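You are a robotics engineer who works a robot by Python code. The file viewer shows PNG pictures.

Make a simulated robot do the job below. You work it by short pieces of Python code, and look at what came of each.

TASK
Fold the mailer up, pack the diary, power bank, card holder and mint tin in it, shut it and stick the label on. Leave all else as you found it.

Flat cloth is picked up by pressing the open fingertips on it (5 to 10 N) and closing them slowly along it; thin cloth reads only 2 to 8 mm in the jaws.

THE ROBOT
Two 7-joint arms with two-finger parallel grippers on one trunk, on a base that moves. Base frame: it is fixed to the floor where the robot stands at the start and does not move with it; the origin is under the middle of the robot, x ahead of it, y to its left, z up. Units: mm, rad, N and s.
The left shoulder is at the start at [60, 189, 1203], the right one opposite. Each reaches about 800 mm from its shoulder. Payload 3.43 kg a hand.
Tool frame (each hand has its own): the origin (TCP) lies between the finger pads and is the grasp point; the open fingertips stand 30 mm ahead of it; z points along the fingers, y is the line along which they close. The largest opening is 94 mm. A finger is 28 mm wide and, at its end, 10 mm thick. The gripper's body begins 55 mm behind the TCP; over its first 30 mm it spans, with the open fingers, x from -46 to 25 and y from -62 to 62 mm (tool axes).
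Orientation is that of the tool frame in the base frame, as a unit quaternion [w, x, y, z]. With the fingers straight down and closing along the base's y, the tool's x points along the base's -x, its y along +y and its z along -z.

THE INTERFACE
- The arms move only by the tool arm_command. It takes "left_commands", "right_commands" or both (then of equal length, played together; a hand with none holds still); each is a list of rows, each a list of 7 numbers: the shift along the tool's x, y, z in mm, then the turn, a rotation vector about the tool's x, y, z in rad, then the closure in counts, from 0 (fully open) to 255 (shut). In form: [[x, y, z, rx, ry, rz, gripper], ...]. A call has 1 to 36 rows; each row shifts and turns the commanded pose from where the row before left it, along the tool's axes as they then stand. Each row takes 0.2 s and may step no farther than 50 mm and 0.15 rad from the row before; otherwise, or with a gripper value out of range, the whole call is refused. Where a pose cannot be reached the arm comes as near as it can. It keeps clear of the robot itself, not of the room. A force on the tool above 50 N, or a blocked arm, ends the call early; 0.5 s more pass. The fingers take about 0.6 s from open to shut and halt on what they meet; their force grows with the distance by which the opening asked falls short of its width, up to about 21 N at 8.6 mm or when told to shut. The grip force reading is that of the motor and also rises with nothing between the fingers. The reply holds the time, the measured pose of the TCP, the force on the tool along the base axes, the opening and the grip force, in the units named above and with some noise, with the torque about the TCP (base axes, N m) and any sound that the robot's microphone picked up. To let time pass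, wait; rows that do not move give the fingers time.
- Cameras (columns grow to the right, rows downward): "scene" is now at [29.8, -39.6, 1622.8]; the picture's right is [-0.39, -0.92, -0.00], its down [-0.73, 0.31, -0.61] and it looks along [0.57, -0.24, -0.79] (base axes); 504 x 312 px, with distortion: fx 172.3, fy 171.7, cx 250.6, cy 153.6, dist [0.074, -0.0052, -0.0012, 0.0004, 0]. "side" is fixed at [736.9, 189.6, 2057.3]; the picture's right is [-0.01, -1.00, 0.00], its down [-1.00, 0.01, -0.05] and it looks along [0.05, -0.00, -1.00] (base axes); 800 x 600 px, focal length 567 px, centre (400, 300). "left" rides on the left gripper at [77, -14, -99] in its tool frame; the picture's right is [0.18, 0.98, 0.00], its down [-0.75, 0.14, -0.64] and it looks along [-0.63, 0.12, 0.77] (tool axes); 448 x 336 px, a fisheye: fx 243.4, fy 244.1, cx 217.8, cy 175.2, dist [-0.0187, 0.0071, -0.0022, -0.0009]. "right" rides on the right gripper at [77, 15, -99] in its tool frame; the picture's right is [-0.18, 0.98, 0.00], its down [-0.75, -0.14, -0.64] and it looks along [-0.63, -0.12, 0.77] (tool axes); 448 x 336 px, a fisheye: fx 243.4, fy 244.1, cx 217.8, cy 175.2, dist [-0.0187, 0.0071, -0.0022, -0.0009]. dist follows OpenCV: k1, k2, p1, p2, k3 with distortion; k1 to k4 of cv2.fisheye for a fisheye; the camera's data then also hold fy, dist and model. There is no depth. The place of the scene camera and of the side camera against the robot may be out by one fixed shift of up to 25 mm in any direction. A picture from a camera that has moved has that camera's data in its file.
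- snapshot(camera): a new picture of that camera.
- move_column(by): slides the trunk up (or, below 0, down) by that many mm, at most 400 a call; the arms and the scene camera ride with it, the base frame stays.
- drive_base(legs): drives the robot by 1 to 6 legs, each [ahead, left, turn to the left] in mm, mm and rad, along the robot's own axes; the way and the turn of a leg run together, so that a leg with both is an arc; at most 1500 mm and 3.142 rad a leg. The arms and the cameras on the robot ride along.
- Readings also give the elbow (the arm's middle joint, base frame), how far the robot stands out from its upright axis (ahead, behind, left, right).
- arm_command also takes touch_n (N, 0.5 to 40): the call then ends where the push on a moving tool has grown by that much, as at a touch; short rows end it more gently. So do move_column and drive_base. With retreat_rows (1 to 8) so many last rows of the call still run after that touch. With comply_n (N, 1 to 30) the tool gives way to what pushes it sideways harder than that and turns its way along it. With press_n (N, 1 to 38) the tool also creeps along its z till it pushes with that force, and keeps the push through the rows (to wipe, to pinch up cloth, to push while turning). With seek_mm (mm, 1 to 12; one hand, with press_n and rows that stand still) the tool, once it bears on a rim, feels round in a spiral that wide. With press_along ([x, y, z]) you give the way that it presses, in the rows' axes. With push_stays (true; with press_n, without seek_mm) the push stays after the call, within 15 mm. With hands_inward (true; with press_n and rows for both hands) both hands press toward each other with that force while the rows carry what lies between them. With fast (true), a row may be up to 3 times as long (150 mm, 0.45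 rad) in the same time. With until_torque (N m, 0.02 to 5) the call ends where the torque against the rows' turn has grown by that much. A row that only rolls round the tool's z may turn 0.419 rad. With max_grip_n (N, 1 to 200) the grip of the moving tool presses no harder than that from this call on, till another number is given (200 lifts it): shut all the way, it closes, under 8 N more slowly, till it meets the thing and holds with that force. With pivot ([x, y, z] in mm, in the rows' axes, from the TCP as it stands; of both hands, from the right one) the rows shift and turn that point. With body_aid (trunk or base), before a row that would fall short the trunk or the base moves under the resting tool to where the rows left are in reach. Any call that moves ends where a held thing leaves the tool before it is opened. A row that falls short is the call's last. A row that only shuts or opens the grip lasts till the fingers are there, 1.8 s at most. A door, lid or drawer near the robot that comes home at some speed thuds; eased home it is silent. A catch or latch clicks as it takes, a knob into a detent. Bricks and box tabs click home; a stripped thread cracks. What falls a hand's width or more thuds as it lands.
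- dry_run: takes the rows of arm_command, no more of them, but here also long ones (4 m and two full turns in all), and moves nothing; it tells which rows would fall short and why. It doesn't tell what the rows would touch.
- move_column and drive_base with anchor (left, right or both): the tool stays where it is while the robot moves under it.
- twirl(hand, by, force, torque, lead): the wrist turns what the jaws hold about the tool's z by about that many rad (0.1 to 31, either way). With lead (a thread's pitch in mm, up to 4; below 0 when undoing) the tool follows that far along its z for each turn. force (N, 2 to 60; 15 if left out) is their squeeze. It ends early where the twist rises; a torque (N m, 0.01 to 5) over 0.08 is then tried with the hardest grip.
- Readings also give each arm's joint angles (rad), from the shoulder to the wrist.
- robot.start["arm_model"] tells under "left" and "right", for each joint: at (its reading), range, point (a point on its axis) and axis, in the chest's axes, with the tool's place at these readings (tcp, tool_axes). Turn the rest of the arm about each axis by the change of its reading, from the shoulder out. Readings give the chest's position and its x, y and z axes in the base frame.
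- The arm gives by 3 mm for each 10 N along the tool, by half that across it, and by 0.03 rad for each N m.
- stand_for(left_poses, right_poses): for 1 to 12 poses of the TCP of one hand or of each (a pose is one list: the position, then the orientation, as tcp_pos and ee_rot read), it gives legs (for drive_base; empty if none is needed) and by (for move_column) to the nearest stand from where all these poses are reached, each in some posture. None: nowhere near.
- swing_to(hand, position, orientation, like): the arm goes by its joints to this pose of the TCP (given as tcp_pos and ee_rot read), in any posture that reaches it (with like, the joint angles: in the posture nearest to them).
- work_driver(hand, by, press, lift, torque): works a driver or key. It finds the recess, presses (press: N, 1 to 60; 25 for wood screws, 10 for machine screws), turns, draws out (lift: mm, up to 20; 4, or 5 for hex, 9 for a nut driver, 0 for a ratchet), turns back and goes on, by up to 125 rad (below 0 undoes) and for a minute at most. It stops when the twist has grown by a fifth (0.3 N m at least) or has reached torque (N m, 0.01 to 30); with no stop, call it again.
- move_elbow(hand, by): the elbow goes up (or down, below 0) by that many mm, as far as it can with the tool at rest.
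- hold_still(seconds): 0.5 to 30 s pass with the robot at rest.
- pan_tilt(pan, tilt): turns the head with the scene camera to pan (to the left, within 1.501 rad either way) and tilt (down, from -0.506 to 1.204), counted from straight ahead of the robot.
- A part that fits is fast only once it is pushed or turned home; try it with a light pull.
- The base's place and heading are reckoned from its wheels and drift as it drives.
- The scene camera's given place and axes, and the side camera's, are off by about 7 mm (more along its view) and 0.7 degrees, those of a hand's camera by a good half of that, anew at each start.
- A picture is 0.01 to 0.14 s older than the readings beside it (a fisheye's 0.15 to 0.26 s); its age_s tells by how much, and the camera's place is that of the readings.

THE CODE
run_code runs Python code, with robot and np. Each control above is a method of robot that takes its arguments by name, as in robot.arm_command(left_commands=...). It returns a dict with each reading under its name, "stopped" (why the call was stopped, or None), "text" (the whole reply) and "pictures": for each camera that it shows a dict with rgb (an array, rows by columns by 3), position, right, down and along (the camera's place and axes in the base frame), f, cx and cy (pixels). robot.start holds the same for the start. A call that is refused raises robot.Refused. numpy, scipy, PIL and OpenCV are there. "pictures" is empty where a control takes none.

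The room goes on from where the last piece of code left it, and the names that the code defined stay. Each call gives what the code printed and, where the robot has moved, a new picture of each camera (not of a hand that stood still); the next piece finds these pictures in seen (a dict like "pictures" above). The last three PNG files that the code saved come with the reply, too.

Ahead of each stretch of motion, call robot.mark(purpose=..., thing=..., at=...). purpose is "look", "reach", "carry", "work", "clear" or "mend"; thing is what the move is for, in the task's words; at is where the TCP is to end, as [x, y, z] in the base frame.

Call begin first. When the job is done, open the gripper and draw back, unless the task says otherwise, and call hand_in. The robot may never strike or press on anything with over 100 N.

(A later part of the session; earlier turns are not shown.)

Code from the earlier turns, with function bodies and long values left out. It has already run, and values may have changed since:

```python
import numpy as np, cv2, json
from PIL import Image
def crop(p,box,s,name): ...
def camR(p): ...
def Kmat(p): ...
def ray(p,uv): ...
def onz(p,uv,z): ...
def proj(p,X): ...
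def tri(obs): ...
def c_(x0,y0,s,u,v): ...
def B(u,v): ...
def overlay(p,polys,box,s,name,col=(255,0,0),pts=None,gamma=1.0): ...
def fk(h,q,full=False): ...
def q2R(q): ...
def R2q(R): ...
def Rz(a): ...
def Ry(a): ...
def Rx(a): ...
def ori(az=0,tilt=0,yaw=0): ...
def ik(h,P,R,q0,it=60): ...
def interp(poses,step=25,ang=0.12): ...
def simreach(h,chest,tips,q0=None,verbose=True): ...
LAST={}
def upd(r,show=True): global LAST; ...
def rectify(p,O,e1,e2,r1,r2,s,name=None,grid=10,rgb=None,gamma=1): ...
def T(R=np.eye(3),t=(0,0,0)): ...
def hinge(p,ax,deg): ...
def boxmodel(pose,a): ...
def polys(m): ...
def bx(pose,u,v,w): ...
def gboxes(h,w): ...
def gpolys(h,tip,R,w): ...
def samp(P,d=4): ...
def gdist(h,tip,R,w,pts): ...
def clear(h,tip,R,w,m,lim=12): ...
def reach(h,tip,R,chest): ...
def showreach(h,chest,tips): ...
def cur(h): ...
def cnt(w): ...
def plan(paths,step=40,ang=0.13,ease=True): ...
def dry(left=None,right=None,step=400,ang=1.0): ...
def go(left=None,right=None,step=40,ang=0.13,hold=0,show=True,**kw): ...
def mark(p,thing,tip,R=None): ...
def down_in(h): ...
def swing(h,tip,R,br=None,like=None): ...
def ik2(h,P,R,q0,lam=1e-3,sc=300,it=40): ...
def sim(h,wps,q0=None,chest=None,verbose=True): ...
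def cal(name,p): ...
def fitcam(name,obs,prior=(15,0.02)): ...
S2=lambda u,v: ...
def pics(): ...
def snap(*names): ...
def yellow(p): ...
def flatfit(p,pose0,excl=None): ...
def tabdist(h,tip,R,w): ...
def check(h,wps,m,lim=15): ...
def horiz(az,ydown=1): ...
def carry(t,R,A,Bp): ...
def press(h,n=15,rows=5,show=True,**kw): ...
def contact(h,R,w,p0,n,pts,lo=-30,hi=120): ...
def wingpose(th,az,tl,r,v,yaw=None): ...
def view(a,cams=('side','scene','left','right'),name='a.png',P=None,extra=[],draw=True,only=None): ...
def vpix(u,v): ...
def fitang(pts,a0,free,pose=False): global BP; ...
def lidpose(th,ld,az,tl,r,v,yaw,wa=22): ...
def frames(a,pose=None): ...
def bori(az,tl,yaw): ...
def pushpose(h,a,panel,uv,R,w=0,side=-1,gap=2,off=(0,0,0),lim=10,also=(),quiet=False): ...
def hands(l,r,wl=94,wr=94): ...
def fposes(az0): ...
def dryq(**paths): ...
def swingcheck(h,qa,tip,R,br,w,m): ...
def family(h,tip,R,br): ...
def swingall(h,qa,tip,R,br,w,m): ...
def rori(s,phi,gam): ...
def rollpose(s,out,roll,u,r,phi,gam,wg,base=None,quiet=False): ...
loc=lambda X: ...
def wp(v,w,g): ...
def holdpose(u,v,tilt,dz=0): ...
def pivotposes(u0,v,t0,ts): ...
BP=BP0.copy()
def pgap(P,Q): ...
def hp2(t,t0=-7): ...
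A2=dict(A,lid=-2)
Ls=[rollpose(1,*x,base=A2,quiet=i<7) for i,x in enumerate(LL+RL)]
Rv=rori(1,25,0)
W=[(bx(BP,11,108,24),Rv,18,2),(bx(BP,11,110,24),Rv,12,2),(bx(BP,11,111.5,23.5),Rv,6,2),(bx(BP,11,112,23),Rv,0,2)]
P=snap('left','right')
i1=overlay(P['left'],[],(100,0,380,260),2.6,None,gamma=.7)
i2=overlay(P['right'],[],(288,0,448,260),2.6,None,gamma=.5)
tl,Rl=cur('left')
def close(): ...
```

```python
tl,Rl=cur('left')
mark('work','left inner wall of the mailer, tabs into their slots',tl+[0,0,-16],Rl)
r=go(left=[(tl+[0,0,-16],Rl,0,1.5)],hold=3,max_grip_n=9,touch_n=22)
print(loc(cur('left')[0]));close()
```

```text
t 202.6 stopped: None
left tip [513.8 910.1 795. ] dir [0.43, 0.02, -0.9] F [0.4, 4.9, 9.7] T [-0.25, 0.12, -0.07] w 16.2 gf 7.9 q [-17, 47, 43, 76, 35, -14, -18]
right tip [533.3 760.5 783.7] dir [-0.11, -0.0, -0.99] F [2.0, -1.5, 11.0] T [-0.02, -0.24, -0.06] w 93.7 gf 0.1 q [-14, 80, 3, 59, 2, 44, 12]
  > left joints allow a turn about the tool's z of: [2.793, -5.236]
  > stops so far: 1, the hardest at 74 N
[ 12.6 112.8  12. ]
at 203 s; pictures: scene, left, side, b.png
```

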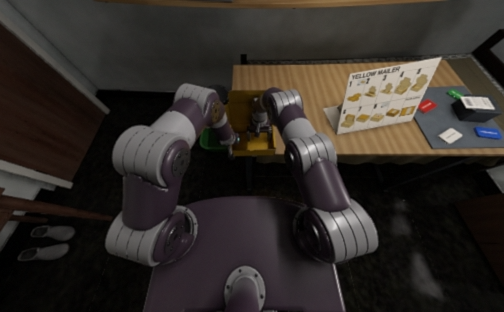

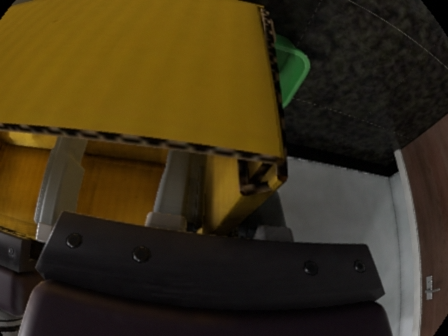

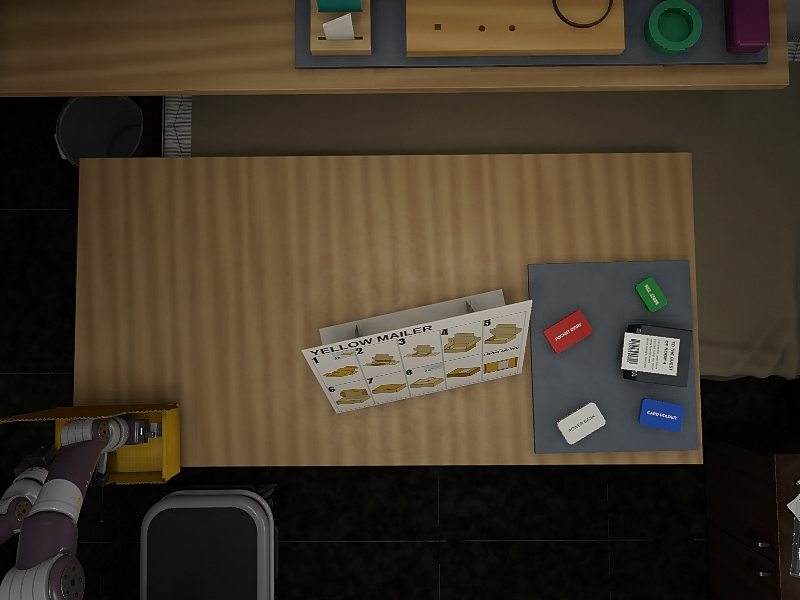

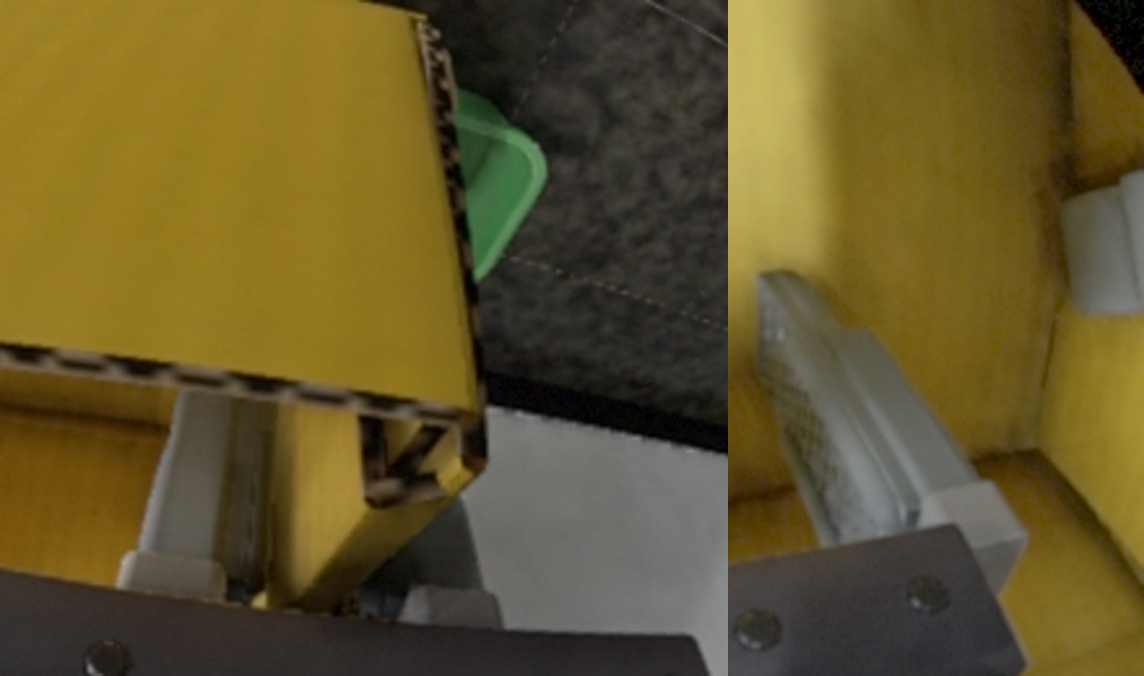

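```python
tl,Rl=cur('left')
r=go(left=[(tl+[0,3.5,3.5],Rl,0,1.5)],hold=4,max_grip_n=200)
print(loc(cur('left')[0]));close()
```

```text
t 204.3 stopped: None
left tip [515.5 913.  795.7] dir [0.43, 0.02, -0.9] F [2.2, -2.8, 0.7] T [-0.24, -0.05, -0.07] w 13.1 gf 20.9 q [-16, 47, 45, 76, 33, -14, -17]
right tip [533.1 760.6 783.8] dir [-0.11, -0.0, -0.99] F [-0.7, 0.3, 12.5] T [0.08, -0.26, -0.18] w 93.7 gf 0.0 q [-14, 80, 3, 59, 2, 44, 12]
  > left joints allow a turn about the tool's z of: [2.793, -5.236]
  > stops so far: 1, the hardest at 74 N
[ 14.3 115.7  12.7]
at 204 s; pictures: scene, left, side, b.png
```

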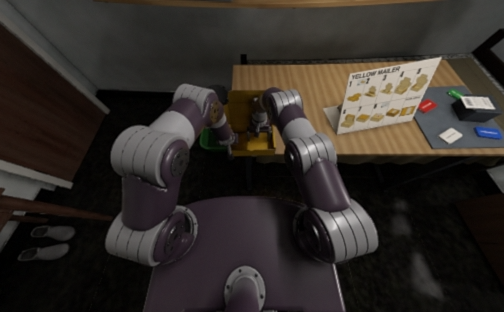

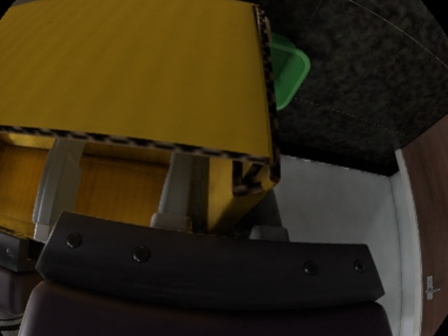

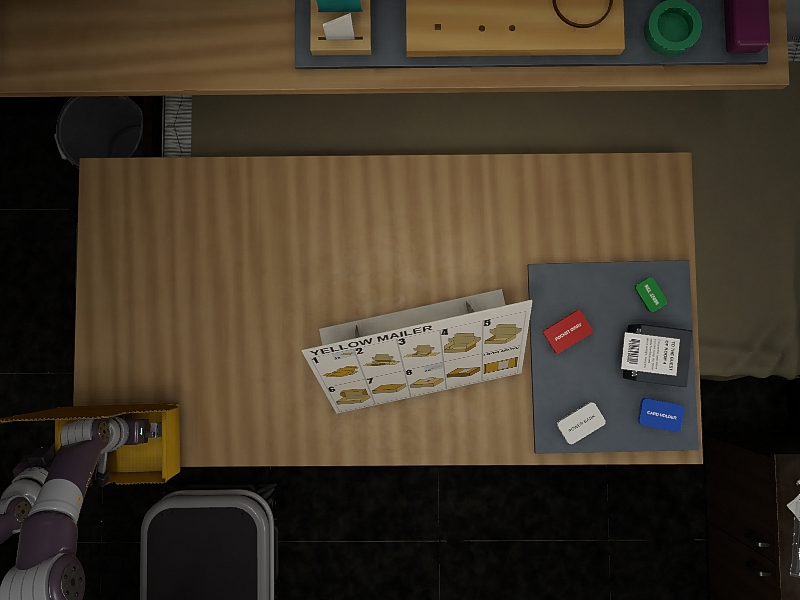

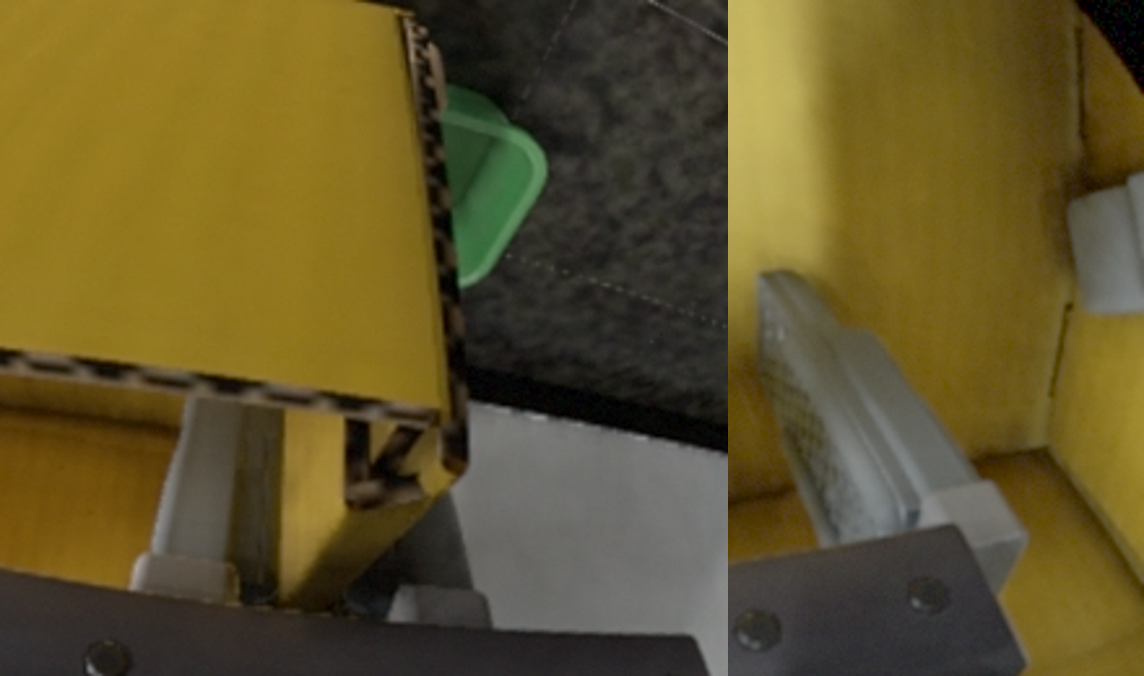

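```python
tl,Rl=cur('left')
r=go(left=[(tl+[0,-1.2,-6],Rl,0,1.2)],hold=3,touch_n=22)
print(loc(cur('left')[0]));close()
```

```text
t 206.3 stopped: None
left tip [515.4 912.7 795.6] dir [0.43, 0.02, -0.9] F [-0.4, 2.4, 16.3] T [-0.2, 0.5, -0.08] w 13.0 gf 20.5 q [-16, 47, 44, 76, 34, -14, -17]
right tip [533.1 760.7 783.7] dir [-0.11, -0.0, -0.99] F [2.4, -0.6, 11.8] T [-0.01, -0.23, -0.1] w 93.7 gf 0.0 q [-14, 80, 3, 59, 2, 45, 12]
  > left joints allow a turn about the tool's z of: [2.793, -5.236]
  > stops so far: 1, the hardest at 74 N
[ 14.3 115.4  12.6]
at 206 s; pictures: scene, side, b.png
```

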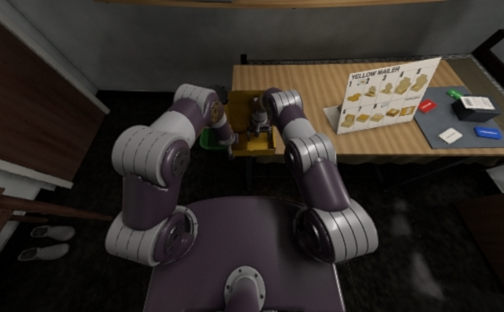

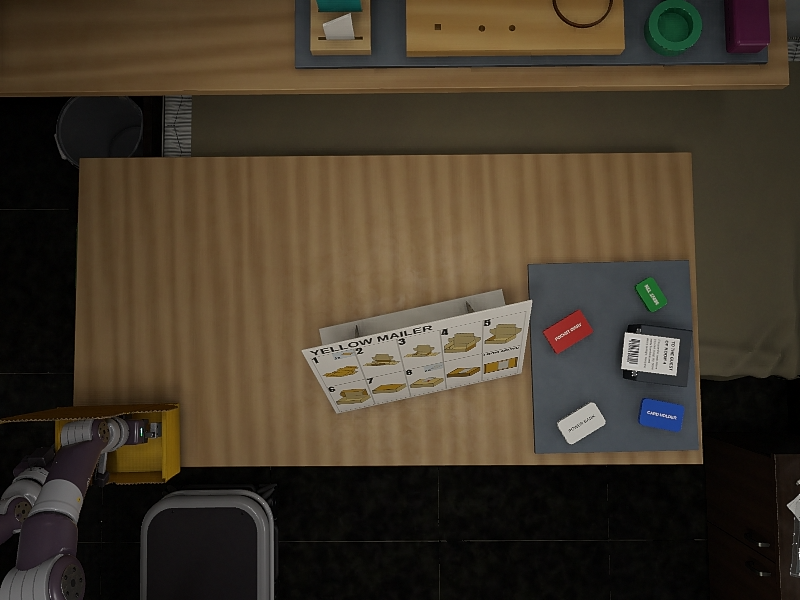

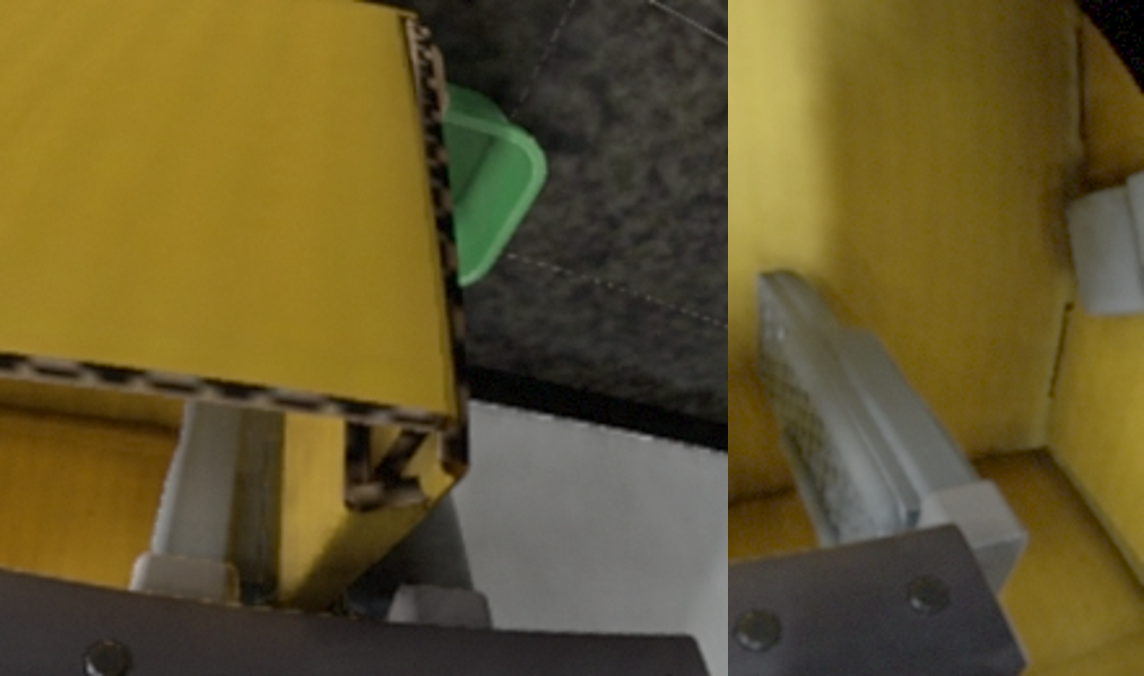

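```python
tl,Rl=cur('left')
r=go(left=[(tl+[0,0,-3.5],Rl,0,0.8)],hold=4,touch_n=22,max_grip_n=9)
print(loc(cur('left')[0]));print(r['text'][-600:]);close()
```

```text
t 208.3 stopped: None
left tip [515.3 911.3 789.1] dir [0.43, 0.02, -0.9] F [0.1, -1.1, 11.1] T [-0.12, 0.27, -0.06] w 13.6 gf 7.5 q [-16, 48, 44, 75, 34, -14, -17]
right tip [533.1 760.7 783.7] dir [-0.11, -0.0, -0.99] F [0.9, -0.2, 10.9] T [-0.08, -0.21, -0.1] w 93.7 gf 0.2 q [-14, 80, 3, 59, 2, 45, 12]
  > left joints allow a turn about the tool's z of: [2.793, -5.236]
  > heard: click, click
  > stops so far: 1, the hardest at 74 N
[ 14.1 114.    6.1]
]
right_wrist_torque: [-0.08, -0.21, -0.1]
right_gripper_width: 93.7
right_grip_force: 0.2
right_joint angles: [-0.251, 1.393, 0.047, 1.031, 0.037, 0.777, 0.209]
right_elbow: [371.3, 709.9, 1209.4]
left joints allow a turn about the tool's z of: [2.793, -5.236]
trunk travel left (down, up): [-767.0, 223.0]
robot x, y, heading: [2.5, 818.3, 0.006]
stands out: [607.0, 262.0, 270.0, 269.0]
chest position: [0.8, 818.9, 1194.4]
chest axes: [[1.0, 0.0055, -0.0006], [-0.0055, 1.0, 0.0001], [0.0006, -0.0001, 1.0]]
head pan, tilt: [-0.002, 1.101]
heard: click, click
stops so far: 1, the hardest at 74 N
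at 208 s; pictures: scene, left, side, b.png
```

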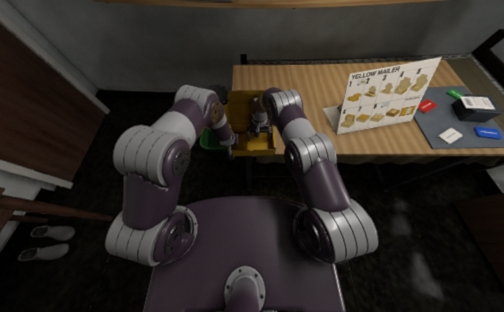

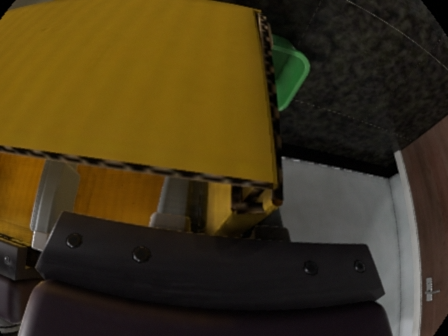

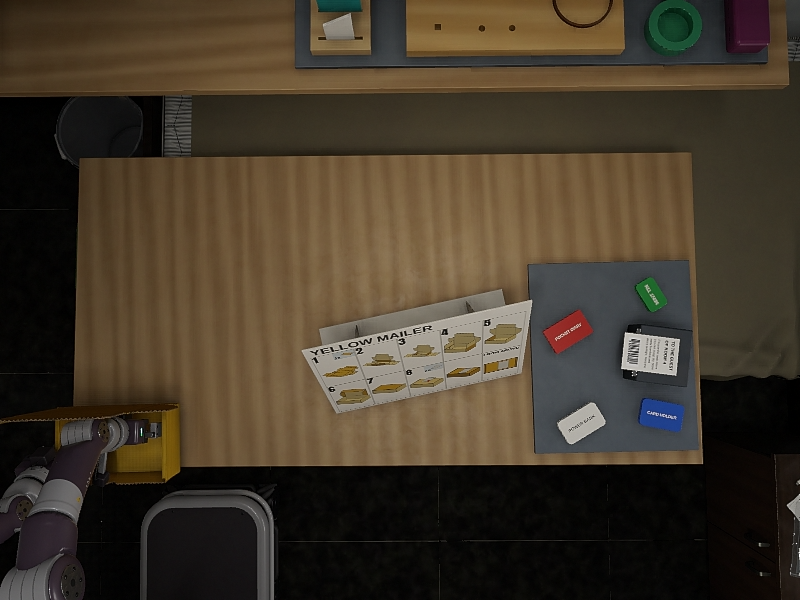

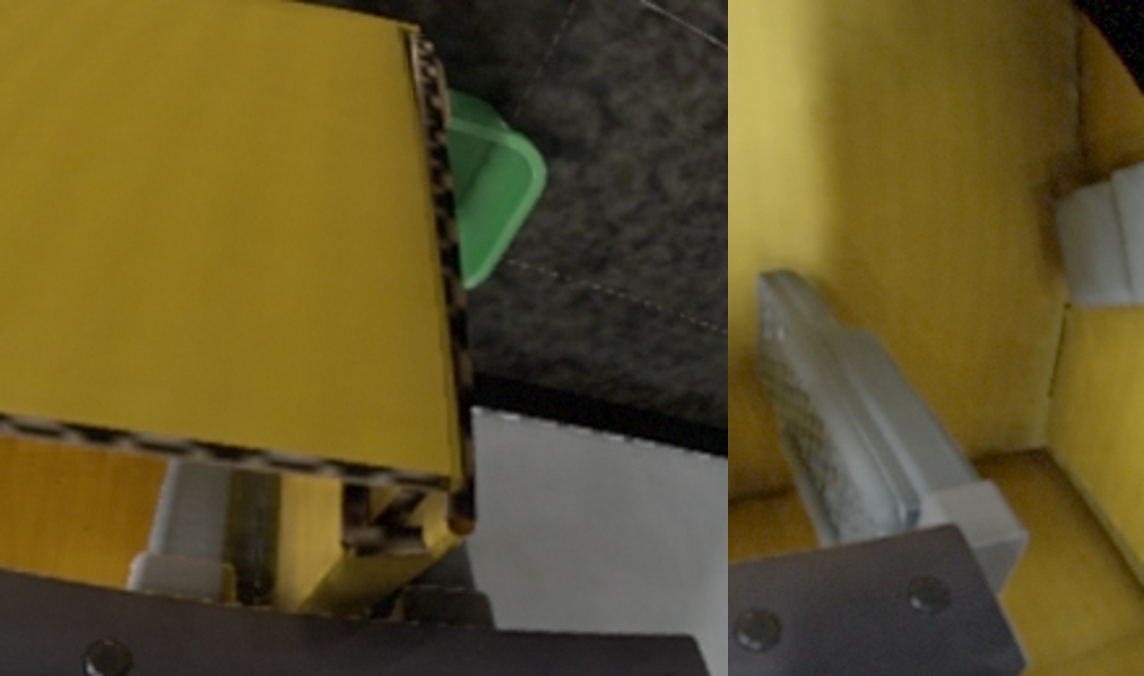

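```python
A=dict(back=83,lid=18,wingL=18,wingR=0,front=88,earfL=90,earbL=90,earfR=90,earbR=90,outR=90,rollR=180,outL=90,rollL=180)
BP0=np.array(BP,float);BP0[1]+=1;BP=BP0.copy();goalB=np.array([540,720,783,0.])
tl,Rl=cur('left');tr,Rr_=cur('right')
tg,Rg=carry(tl+[0,0,4],Rl,BP0,goalB)
Rw=[(bx(BP0,21,-38,22),bori(0,4,0),94,14),(bx(BP0,0,-40,88),bori(2,15,0),80,25),(bx(BP0,-25,-55,125),bori(5,17,10),70,25),(bx(BP0,-35,-100,170),bori(3,19,30),70,30)]
Lw=[(tl,Rl,0),(tl,Rl,0),(tl+[0,0,4],Rl,0,4),(tg,Rg,0,14)]
check('right',Rw,boxmodel(BP0,dict(A,lid=5)));qr=sim('right',Rw);ql=sim('left',Lw[2:])
BP=goalB.copy()
def tuckpose(a,v,r,w,back=0):
    F,mm=frames(a);Q,t=F['tuck'];R=np.c_[-Q[:,1],Q[:,2],-Q[:,0]]
    return (Q@[289.9+r+back,v,-1]+t,R,w)
m1=boxmodel(BP,A)
T0=tuckpose(dict(A,tuck=40),-30,20,80);Tpre=tuckpose(dict(A,tuck=40),-30,20,80,60)
for p in(Tpre,T0): print(loc(p[0]),np.round(p[1][:,2],2),clear('right',*p,m1,30))
swingall('right',qr,Tpre[0],Tpre[1],'out',70,m1)
BP=BP0.copy()
```

```text
clear: [(7.0, 'floor/tip+', [531, 761, 791]), (7.0, 'lid/body2', [531, 761, 791]), (9.0, 'tuck/wrist', [531, 761, 791]), (12.0, 'earbR/fin-', [531, 761, 791]), (8.0, 'wingR/body', [531, 761, 791]), (9.0, 'inR/fin-', [531, 761, 791]), (9.0, 'table/tip+', [531, 761, 791])]
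   [526, 761, 805] [-16, 67, 10, 75, -2, 25, 17] miss 0 margin 15 minj6 25
   [505, 758, 871] [-18, 45, 22, 91, -27, 8, 43] miss 0 margin 33 minj6 8
   [480, 742, 908] [-16, 32, 29, 98, -38, 5, 43] miss 0 margin 48 minj6 5
   [471, 697, 953] [-10, 27, 21, 111, -48, 2, 27] miss 0 margin 36 minj6 2
   [515, 911, 793] [-16, 48, 43, 76, 34, -14, -18] miss 0 margin 52 minj6 14
   [554, 833, 793] [-24, 69, 10, 82, 70, -11, -48] miss 0 margin 36 minj6 11
[ -5.6 -30.  263.4] [ 0.8  0.  -0.6] ['tuck/tip- 29']
[ 41.  -30.  225.6] [ 0.8  0.  -0.6] ['tuck/fin- -2']
[ -11  -17   78   83   32  -17 -113] [72 67 66 61 50 41 32 26 23 25 29]
[ -11   -7   63   94   24  -22 -105] [72 68 67 65 55 45 36 29 24 24 29]
[ -11    4   46  105   19  -28 -100] [72 69 68 69 59 49 40 31 25 24 29]
[-11  25  12 127  15 -35 -95] [72 70 68 69 62 52 42 34 26 24 29]
at 208 s; pictures: none, as the robot has not moved
```

```python
Rw=[(bx(BP0,21,-38,22),bori(0,1,0),94,14),(bx(BP0,-3,-40,88),bori(2,7,0),80,25),(bx(BP0,-25,-75,125),bori(5,5,15),74,25),(bx(BP0,-40,-140,165),bori(0,3,35),70,30)]
Lw=[(tl,Rl,0),(tl,Rl,0),(tl+[0,0,4],Rl,0,4),(tg,Rg,0,12)]
check('right',Rw,boxmodel(BP0,dict(A,lid=10)));qr=sim('right',Rw)
_,ps=plan({'left':Lw,'right':Rw},40,.13);print(min(hands(a,b,14,b[2])[0] for a,b in zip(ps['left'],ps['right'])))
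mark('carry','mailer, fully onto the table',tg,Rg)
r=go(left=Lw,right=Rw,hold=1)
BP=goalB.copy();P=view(A)
```

```text
clear: [(11.0, 'floor/tip+', [529, 761, 794]), (-0.0, 'lid/wrist', [529, 761, 794]), (-7.0, 'tuck/wrist', [529, 761, 794]), (12.0, 'earbR/fin-', [529, 761, 794]), (6.0, 'wingR/body', [529, 761, 794]), (9.0, 'inR/fin-', [529, 761, 794]), (13.0, 'table/tip+', [529, 761, 794])]
   [526, 761, 805] [-16, 69, 8, 72, 0, 30, 14] miss 0 margin 14 minj6 30
   [502, 758, 871] [-17, 52, 13, 90, -5, 19, 20] miss 0 margin 27 minj6 19
   [481, 722, 908] [-12, 43, 13, 98, -1, 21, -3] miss 0 margin 34 minj6 19
   [467, 657, 948] [-4, 36, 12, 103, 0, 26, -33] miss 0 margin 29 minj6 22
36.050228522028505
t 212.0 stopped: None
left tip [551.  834.8 789. ] dir [0.42, 0.01, -0.91] F [-0.6, -0.4, 3.0] T [-0.08, 0.32, -0.05] w 13.6 gf 8.6 q [-24, 68, 12, 82, 69, -11, -47]
right tip [465.6 656.2 943.3] dir [0.04, 0.0, -1.0] F [0.7, 0.3, -0.4] T [-0.02, -0.01, 0.03] w 70.9 gf 0.0 q [-3, 36, 14, 103, 0, 25, -33]
  > left joints allow a turn about the tool's z of: [2.269, -5.236]
  > right joints allow a turn about the tool's z of: [3.491, -2.443]
  > stops so far: 1, the hardest at 74 N
at 212 s; pictures: scene, right, left, side, a.png
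```

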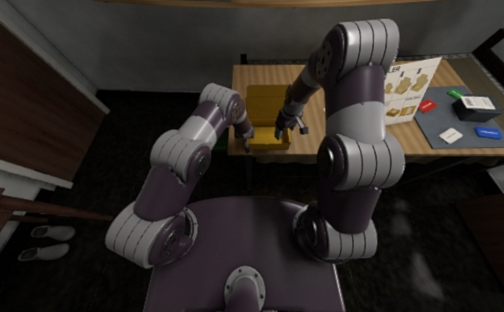

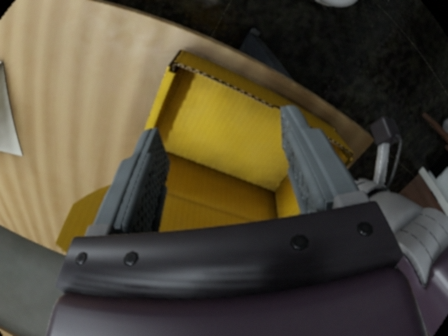

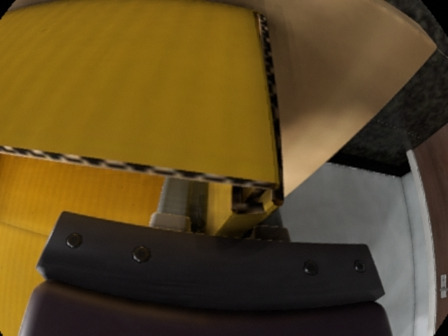

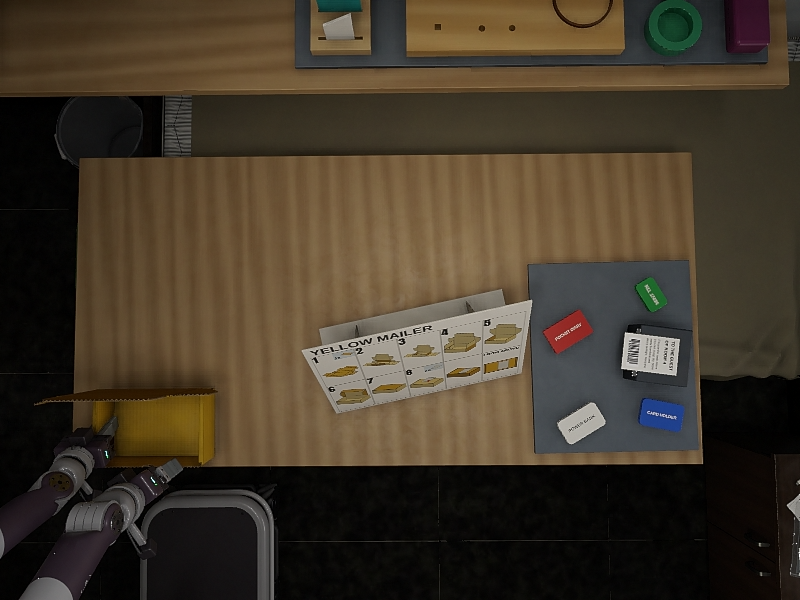

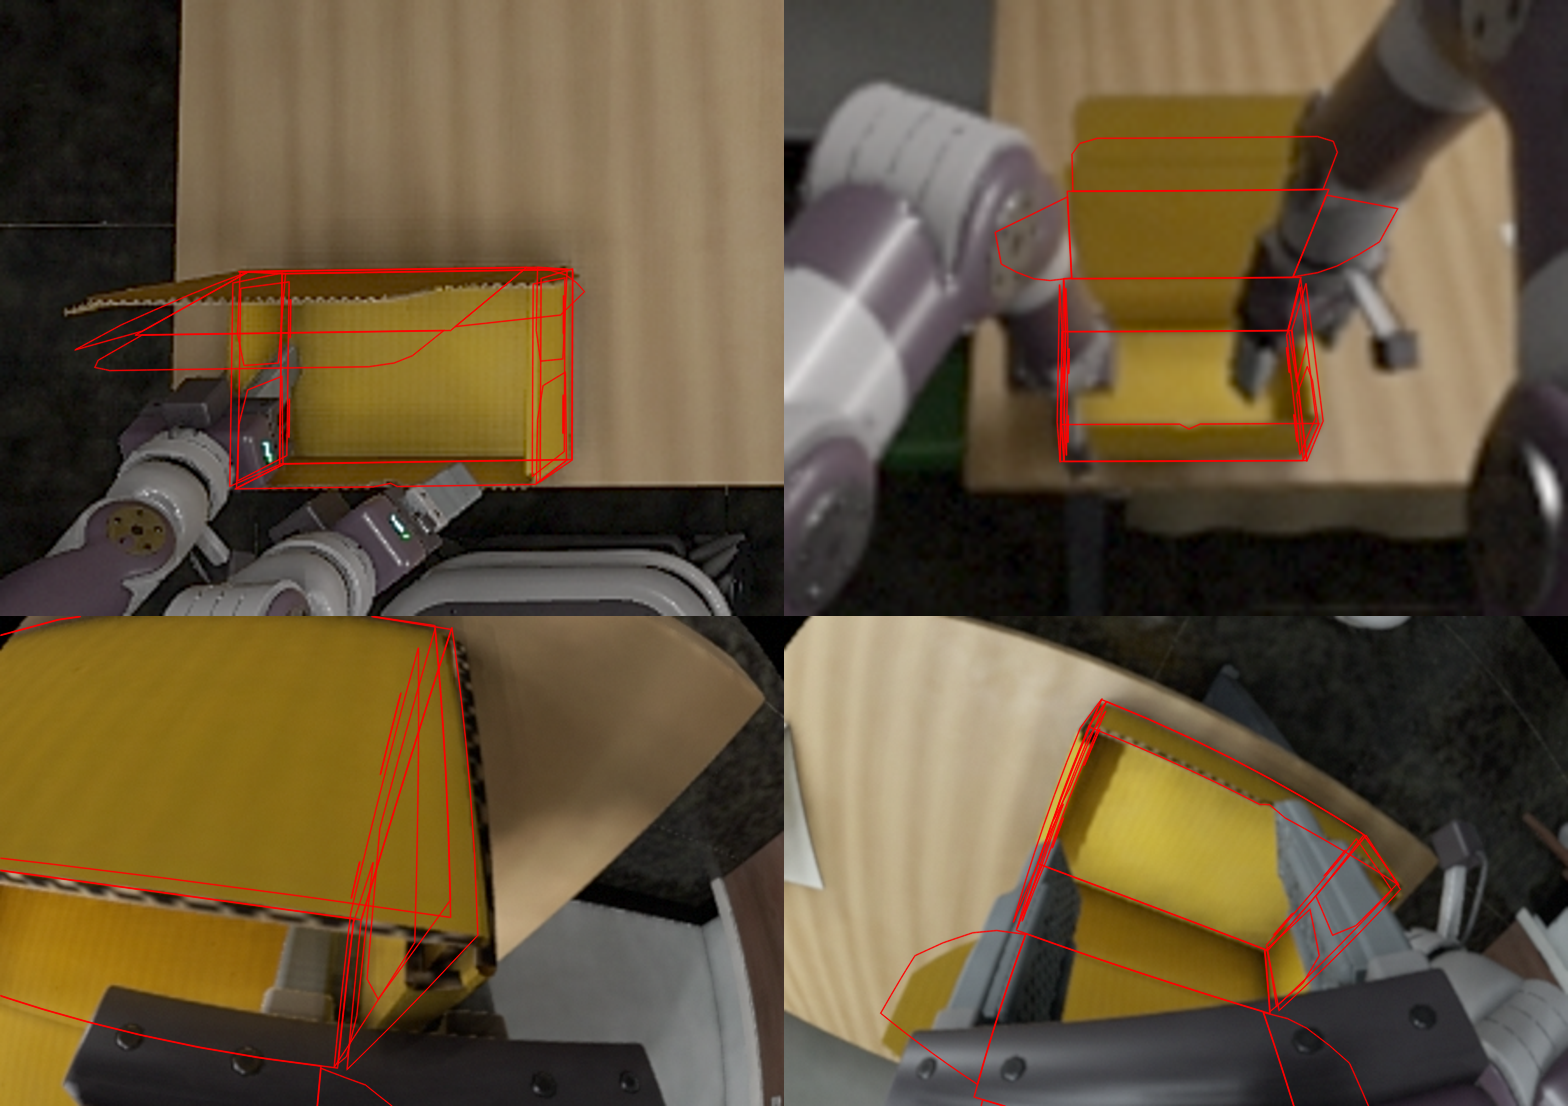

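```python
a=fitang([('floor',3,573,269),('floor',0,574,459),('floor',0,1102,701),('front',5,1090,727),('floor',1,1362,836),('floor',2,1268,952),('tuck',5,385,298),('wingL',5,65,313),('floor',1,456,628),('front',2,478,940),('back',3,1021,929),('tuck',4,1092,97)],dict(A,lid=5,tuck=0),['lid','back','front','wingL'],pose=True)
A.update(a);P=view(A,P=P)
m1=boxmodel(BP,A)
def tp_(lid,tuck,w,back=0): return tuckpose(dict(A,lid=lid,tuck=tuck),-35,20,w,back)
l0=A['lid']
Tpre=tp_(l0+4,46,84,60);T0=tp_(l0+4,46,84)
for p in(Tpre,T0): print(loc(p[0]),np.round(p[1][:,2],2),clear('right',*p,m1,30))
qr=np.array(LAST['right_joint angles']);swingall('right',qr,Tpre[0],Tpre[1],'out',70,m1)
Fm=family('right',Tpre[0],Tpre[1],'out');qlike=Fm[len(Fm)*2//3]
W=[T0,tp_(l0+4,46,0),tp_(l0+3,65,0),tp_(l0+2,85,0),tp_(l0+1,103,0)]
sim('right',W,qlike);Hl=cur('left');print([hands(Hl,p,14,p[2]) for p in [Tpre]+W])
```

```text
{'lid': 3.2, 'back': 85.7, 'front': 81.8, 'wingL': 13.0} pose [540.3 719.9 783.    0.2] res [  1.3   1.9   1.6 106.3   2.7   2.1  13.3   1.6   1.6   6.    3.3   2.6]
[ 13.4 -35.  268.5] [ 0.8  0.  -0.7] []
[ 58.5 -35.  228.9] [ 0.8  0.  -0.7] ['tuck/tip- -5']
[  -9  -17   81   74   47   -9 -131] [90 81 75 72 63 54 48 43 41 42 47]
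[  -9   -8   66   85   29  -14 -112] [90 83 77 74 68 59 52 47 44 43 47]
[  -9    7   43  103   19  -22 -102] [90 84 79 76 70 62 55 49 45 43 47]
[ -9  33  -3 130  14 -29 -96] [90 84 79 75 70 62 54 49 45 43 46]
   [599, 685, 1012] [-8, 23, 35, 96, 15, -23, -99] miss 0 margin 31 minj6 23
   [599, 685, 1012] [-8, 23, 35, 96, 15, -23, -99] miss 0 margin 41 minj6 23
   [598, 685, 1007] [-9, 26, 46, 96, 10, -54, -92] miss 0 margin 41 minj6 27
   [599, 685, 1001] [-10, 37, 53, 86, 10, -82, -91] miss 0 margin 33 minj6 57
   [601, 685, 995] [-10, 53, 55, 70, 9, -100, -90] miss 0 margin 15 minj6 85
[(60.898111864840054, 'wrist'), (60.00561808335414, 'wrist'), (60.00561808335414, 'wrist'), (60.19033599860755, 'wrist'), (52.53791782585458, 'body2'), (50.73590467157038, 'body2')]
at 212 s; pictures: a.png
```

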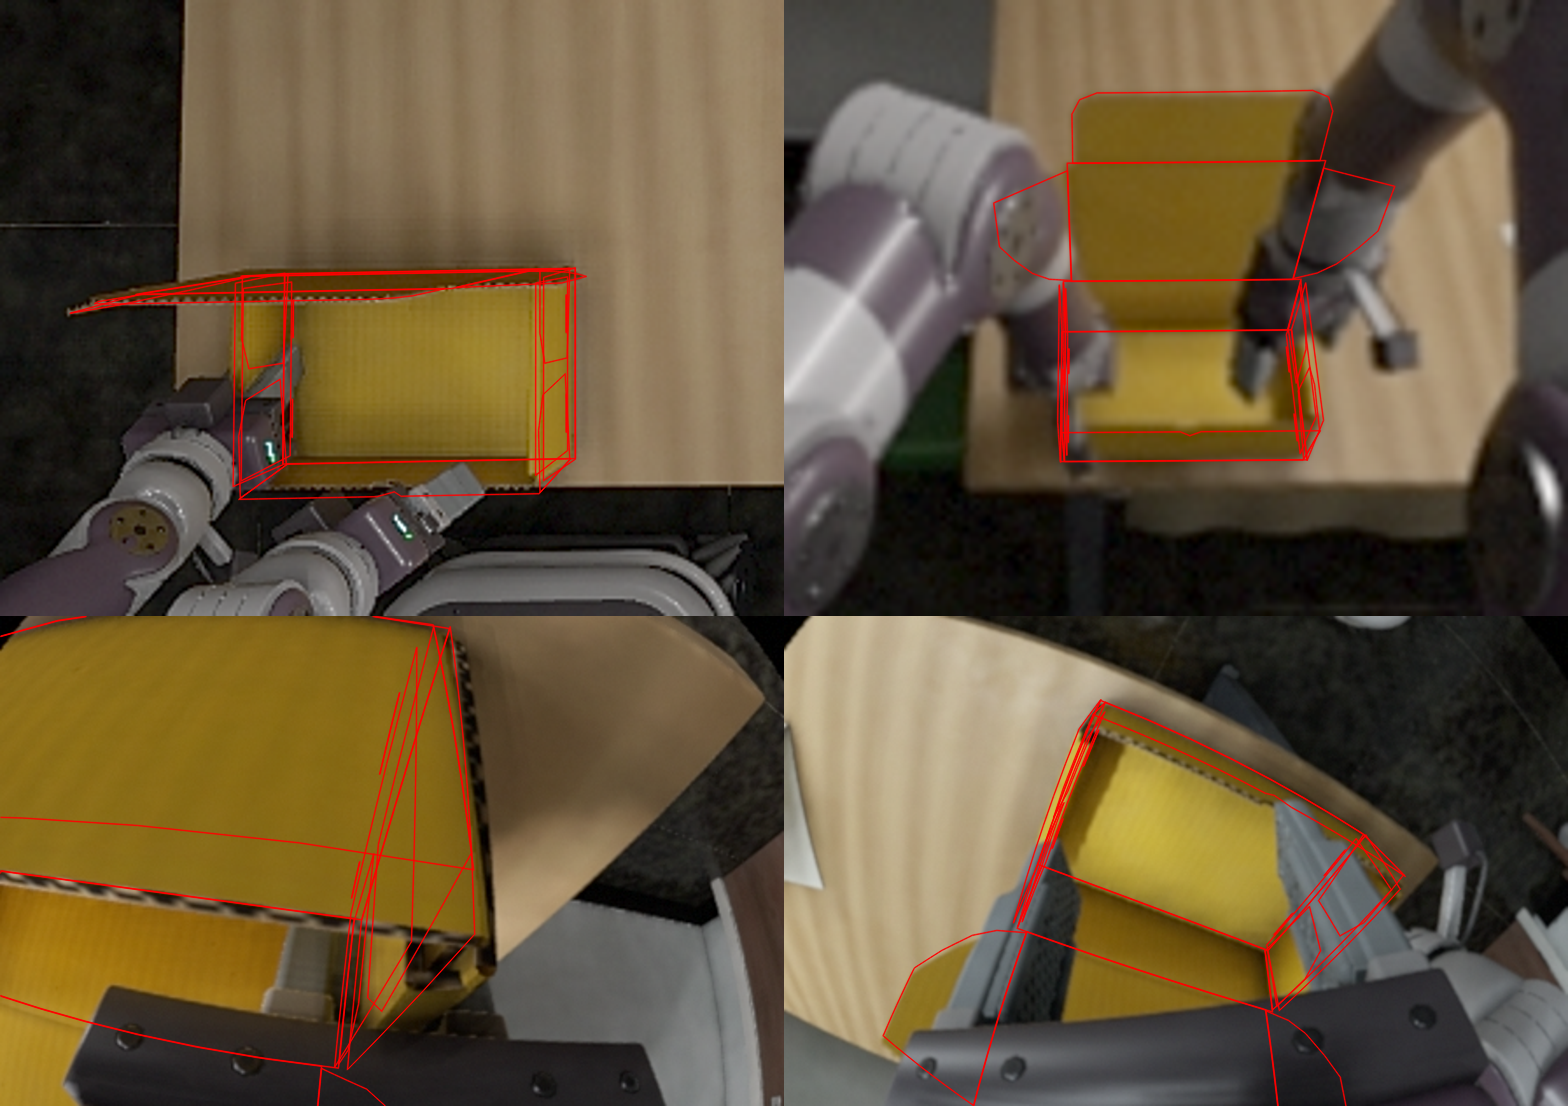

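```python
A['front']=88;BP[1]=721;m1=boxmodel(BP,A)
T0=tp_(l0+2,36,94);n_=T0[1][:,1];Tpre=(T0[0]-62*T0[1][:,2]-14*n_,T0[1],94);Tm=(T0[0]-20*T0[1][:,2]-10*n_,T0[1],94)
for p in(Tpre,Tm,T0): print(loc(p[0]),np.round(p[1][:,2],2),clear('right',*p,m1,40))
swingall('right',qr,Tpre[0],Tpre[1],'out',70,m1)
Fm=family('right',Tpre[0],Tpre[1],'out');qlike=Fm[len(Fm)*3//4]
W=[Tm,T0,tp_(l0+3,46,0),tp_(l0+3,65,0),tp_(l0+2,85,0),tp_(l0+1,103,0)]
sim('right',W,qlike)
mark('reach','tuck flap of the mailer',T0[0],T0[1])
swing('right',Tpre[0],Tpre[1],like=qlike)
sim('right',W)
P=view(A,cams=('side','right'))
```

```text
[ 40.8 -35.  289.8] [ 0.6  0.  -0.8] ['tuck/tip- 36']
[ 62.8 -35.  253.8] [ 0.6  0.  -0.8] ['tuck/tip- 13']
[ 66.7 -35.  231.8] [ 0.6  0.  -0.8] ['tuck/fin- 3']
[ -8  -3  64  67 163 -16 113] [90 91 65 28  2 -4  3 12 19 27 33]
[ -8   3  52  77 158 -12 118] [90 94 69 38 13 -1  2 11 20 27 33]
[ -8  10  37  88 148  -9 128] [90 97 73 48 24  9  5 15 21 27 33]
[ -8  31  -2 113 107  -5 169] [90 97 78 60 45 30 26 33 22 26 33]
   [603, 686, 1037] [-8, 23, 29, 89, 120, -5, 156] miss 0 margin 16 minj6 5
   [607, 686, 1015] [-8, 21, 39, 81, 117, -5, 159] miss 0 margin 13 minj6 5
   [602, 686, 1012] [-8, -6, 94, 42, 103, -6, 172] miss 0 margin 0 minj6 5
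   [598, 686, 1007] [-7, -1, 95, 33, 102, -4, 172] miss 126 margin 0 minj6 4
   [599, 686, 1001] [-7, 22, 95, 2, 100, -4, 172] miss 245 margin 0 minj6 4
   [601, 686, 995] [2, 44, 95, 2, 164, 55, 99] miss 317 margin 0 minj6 0
t 215.6 stopped: None
left tip [551.2 834.7 789. ] dir [0.42, 0.01, -0.91] F [-0.8, -0.4, 4.0] T [-0.07, 0.31, -0.06] w 13.6 gf 8.1 q [-25, 68, 12, 81, 68, -11, -46]
right tip [ 581.4  685.1 1072.8] dir [0.59, 0.0, -0.8] F [1.3, 0.7, 0.6] T [-0.03, -0.01, 0.02] w 70.9 gf 0.1 q [-8, 16, 27, 96, 135, -7, 141]
  > stops so far: 1, the hardest at 74 N
   [603, 686, 1037] [-8, 19, 36, 84, 129, -6, 147] miss 0 margin 25 minj6 6
   [607, 686, 1015] [-8, 19, 45, 77, 126, -5, 150] miss 0 margin 22 minj6 5
   [602, 686, 1012] [-8, -5, 95, 42, 103, -6, 172] miss 2 margin 0 minj6 5
   [598, 686, 1007] [-7, 0, 95, 32, 102, -4, 172] miss 129 margin 0 minj6 4
   [599, 686, 1001] [-7, 22, 95, 2, 100, -4, 172] miss 247 margin 0 minj6 4
   [601, 686, 995] [2, 44, 95, 2, 164, 55, 98] miss 320 margin 0 minj6 0
at 216 s; pictures: scene, right, side, a.png
```

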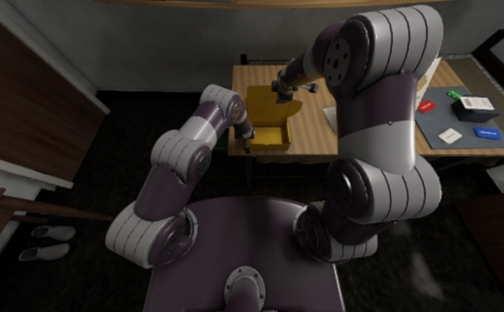

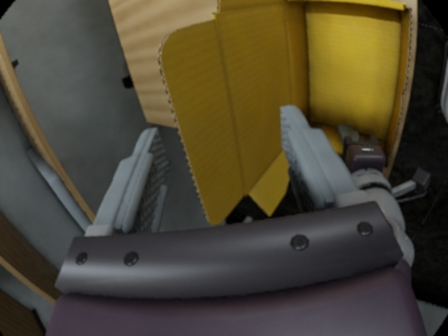

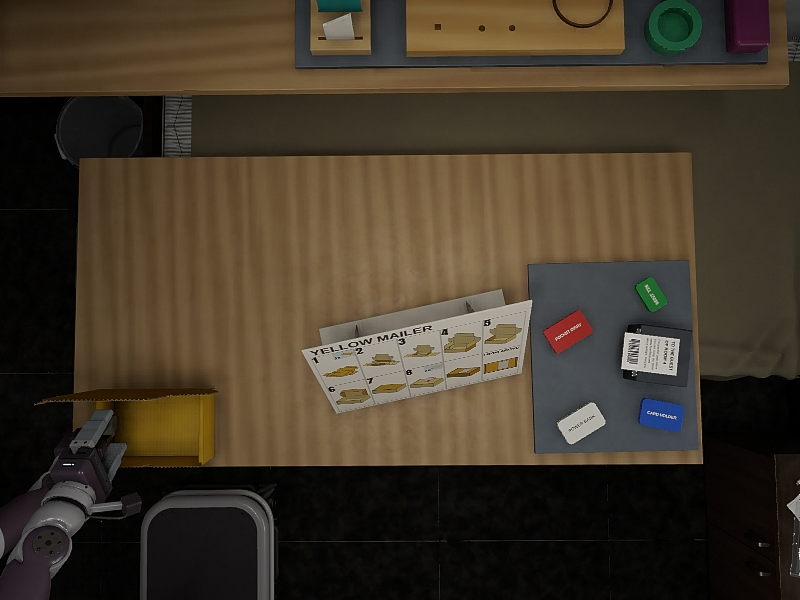

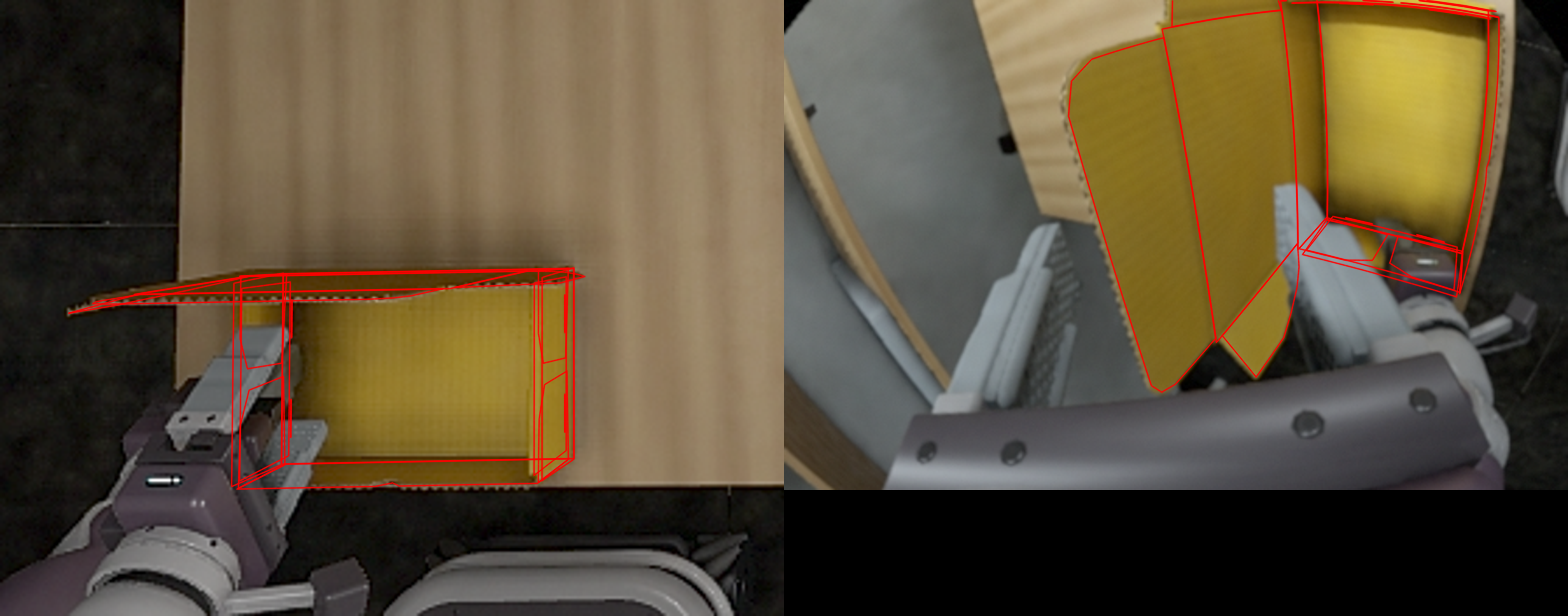

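```python
def simok(h,wps,q0=None,chest=None,tol=1.5):
    import io,contextlib
    b=io.StringIO()
    with contextlib.redirect_stdout(b): q=sim(h,wps,q0,chest)
    t=b.getvalue();ms=[float(l.split('miss ')[1].split()[0]) for l in t.strip().split('\n')]
    return max(ms)<=tol,q,t
qr=np.array(LAST['right_joint angles'])
T0=tp_(l0+2,48,94);n_=T0[1][:,1];Tpre=(T0[0]-72*T0[1][:,2]-18*n_,T0[1],94);Tm=(T0[0]-15*T0[1][:,2]-16*n_,T0[1],94)
for p in(Tpre,Tm,T0): print(loc(p[0]),np.round(p[1][:,2],2),clear('right',*p,m1,40))
swingall('right',qr,Tpre[0],Tpre[1],'out',71,m1)
Fm=family('right',Tpre[0],Tpre[1],'out')
W=[Tm,T0,tp_(l0+3,50,0),tp_(l0+3,65,0),tp_(l0+2,85,0),tp_(l0+1,103,0)]
print([simok('right',W,q)[0] for q in Fm[::3]]);print(simok('right',W,Fm[len(Fm)*2//3])[2])
```

```text
[ 21.2 -35.  290.1] [ 0.8  0.  -0.7] []
[ 62.8 -35.  251. ] [ 0.8  0.  -0.7] ['tuck/tip- 9']
[ 63.5 -35.  229.1] [ 0.8  0.  -0.7] ['tuck/tip- -5']
[  -9  -15   76   75   58   -8 -141] [35 36 38 43 44 46 46 48 52 52 53]
[  -9   -6   61   87   34  -13 -117] [35 35 37 43 42 43 43 46 52 52 53]
[  -9    5   42  101   23  -18 -106] [35 34 36 45 41 40 41 44 53 51 53]
[  -9   21   14  119   18  -23 -100] [35 32 37 49 41 38 40 43 54 51 53]
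[True, True, True, True]
   [603, 686, 1034] [-8, 16, 43, 90, 20, -18, -103] miss 0 margin 25 minj6 18
   [604, 686, 1012] [-8, 19, 45, 88, 17, -21, -101] miss 0 margin 35 minj6 19
   [601, 686, 1011] [-9, 18, 47, 88, 15, -26, -98] miss 0 margin 36 minj6 23
   [598, 686, 1007] [-10, 20, 57, 87, 11, -51, -93] miss 0 margin 36 minj6 30
   [599, 686, 1001] [-10, 32, 64, 76, 10, -79, -91] miss 0 margin 31 minj6 55
   [601, 686, 995] [-10, 49, 65, 60, 10, -97, -91] miss 0 margin 18 minj6 81
at 216 s; pictures: none, as the robot has not moved
```

```python
mark('mend','tuck flap of the mailer',Tpre[0],Tpre[1])
swing('right',Tpre[0],Tpre[1],like=Fm[len(Fm)*2//3])
ok,q,t=simok('right',W);print(t)
if ok:
    mark('reach','tuck flap of the mailer',W[2][0],W[2][1])
    r=go(right=[Tm+(25,),(T0[0]-5*n_,T0[1],88,10),tp_(l0+3,49,50),tp_(l0+3,50,20),tp_(l0+3,50,0)],hold=2)
    P=view(dict(A,lid=l0+3,tuck=50),cams=('side','right'))
```

```text
t 219.7 stopped: None
left tip [551.3 834.7 789. ] dir [0.42, 0.01, -0.91] F [-1.6, 0.1, 5.2] T [-0.1, 0.3, -0.11] w 13.6 gf 7.9 q [-25, 68, 12, 81, 68, -11, -46]
right tip [ 563.2  686.6 1073. ] dir [0.75, -0.0, -0.66] F [0.7, -0.1, -0.4] T [0.02, -0.03, -0.05] w 70.9 gf 0.0 q [-9, 25, 7, 123, 19, -24, -101]
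  > stops so far: 1, the hardest at 74 N
   [603, 686, 1034] [-8, 35, 7, 113, 15, -24, -98] miss 0 margin 26 minj6 24
   [604, 686, 1012] [-8, 38, 8, 112, 13, -27, -96] miss 0 margin 34 minj6 25
   [601, 686, 1011] [-9, 38, 10, 113, 12, -33, -95] miss 0 margin 34 minj6 30
   [598, 686, 1007] [-9, 42, 17, 114, 10, -60, -91] miss 0 margin 32 minj6 37
   [599, 686, 1001] [-10, 54, 24, 106, 10, -89, -89] miss 0 margin 26 minj6 64
   [601, 686, 995] [-10, 67, 25, 92, 10, -108, -89] miss 0 margin 7 minj6 92

t 222.0 stopped: stopped in row 9 (right hand): the force on the tool passed its limit at 52 N (the readings are from after the stop); the commanded pose is now the measured one
left tip [555.2 835.4 788.8] dir [0.41, 0.01, -0.91] F [3.0, -1.1, 5.0] T [-0.01, 0.33, 0.08] w 13.8 gf 8.9 q [-24, 70, 10, 81, 70, -11, -48]
right tip [ 602.6  687.4 1031.8] dir [0.81, 0.01, -0.59] F [-0.5, -0.7, 0.8] T [0.01, 0.02, -0.02] w 29.1 gf 0.2 q [-8, 36, 11, 115, 11, -35, -94]
  > right joints allow a turn about the tool's z of: [4.538, -1.222]
  > stops so far: 2, the hardest at 74 N
  > stopped in row 9 (right hand): the force on the tool passed its limit at 52 N (the readings are from after the stop); the commanded pose is now the measured one
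at 222 s; hardest force stop 52 N; pictures: scene, right, side, a.png
```

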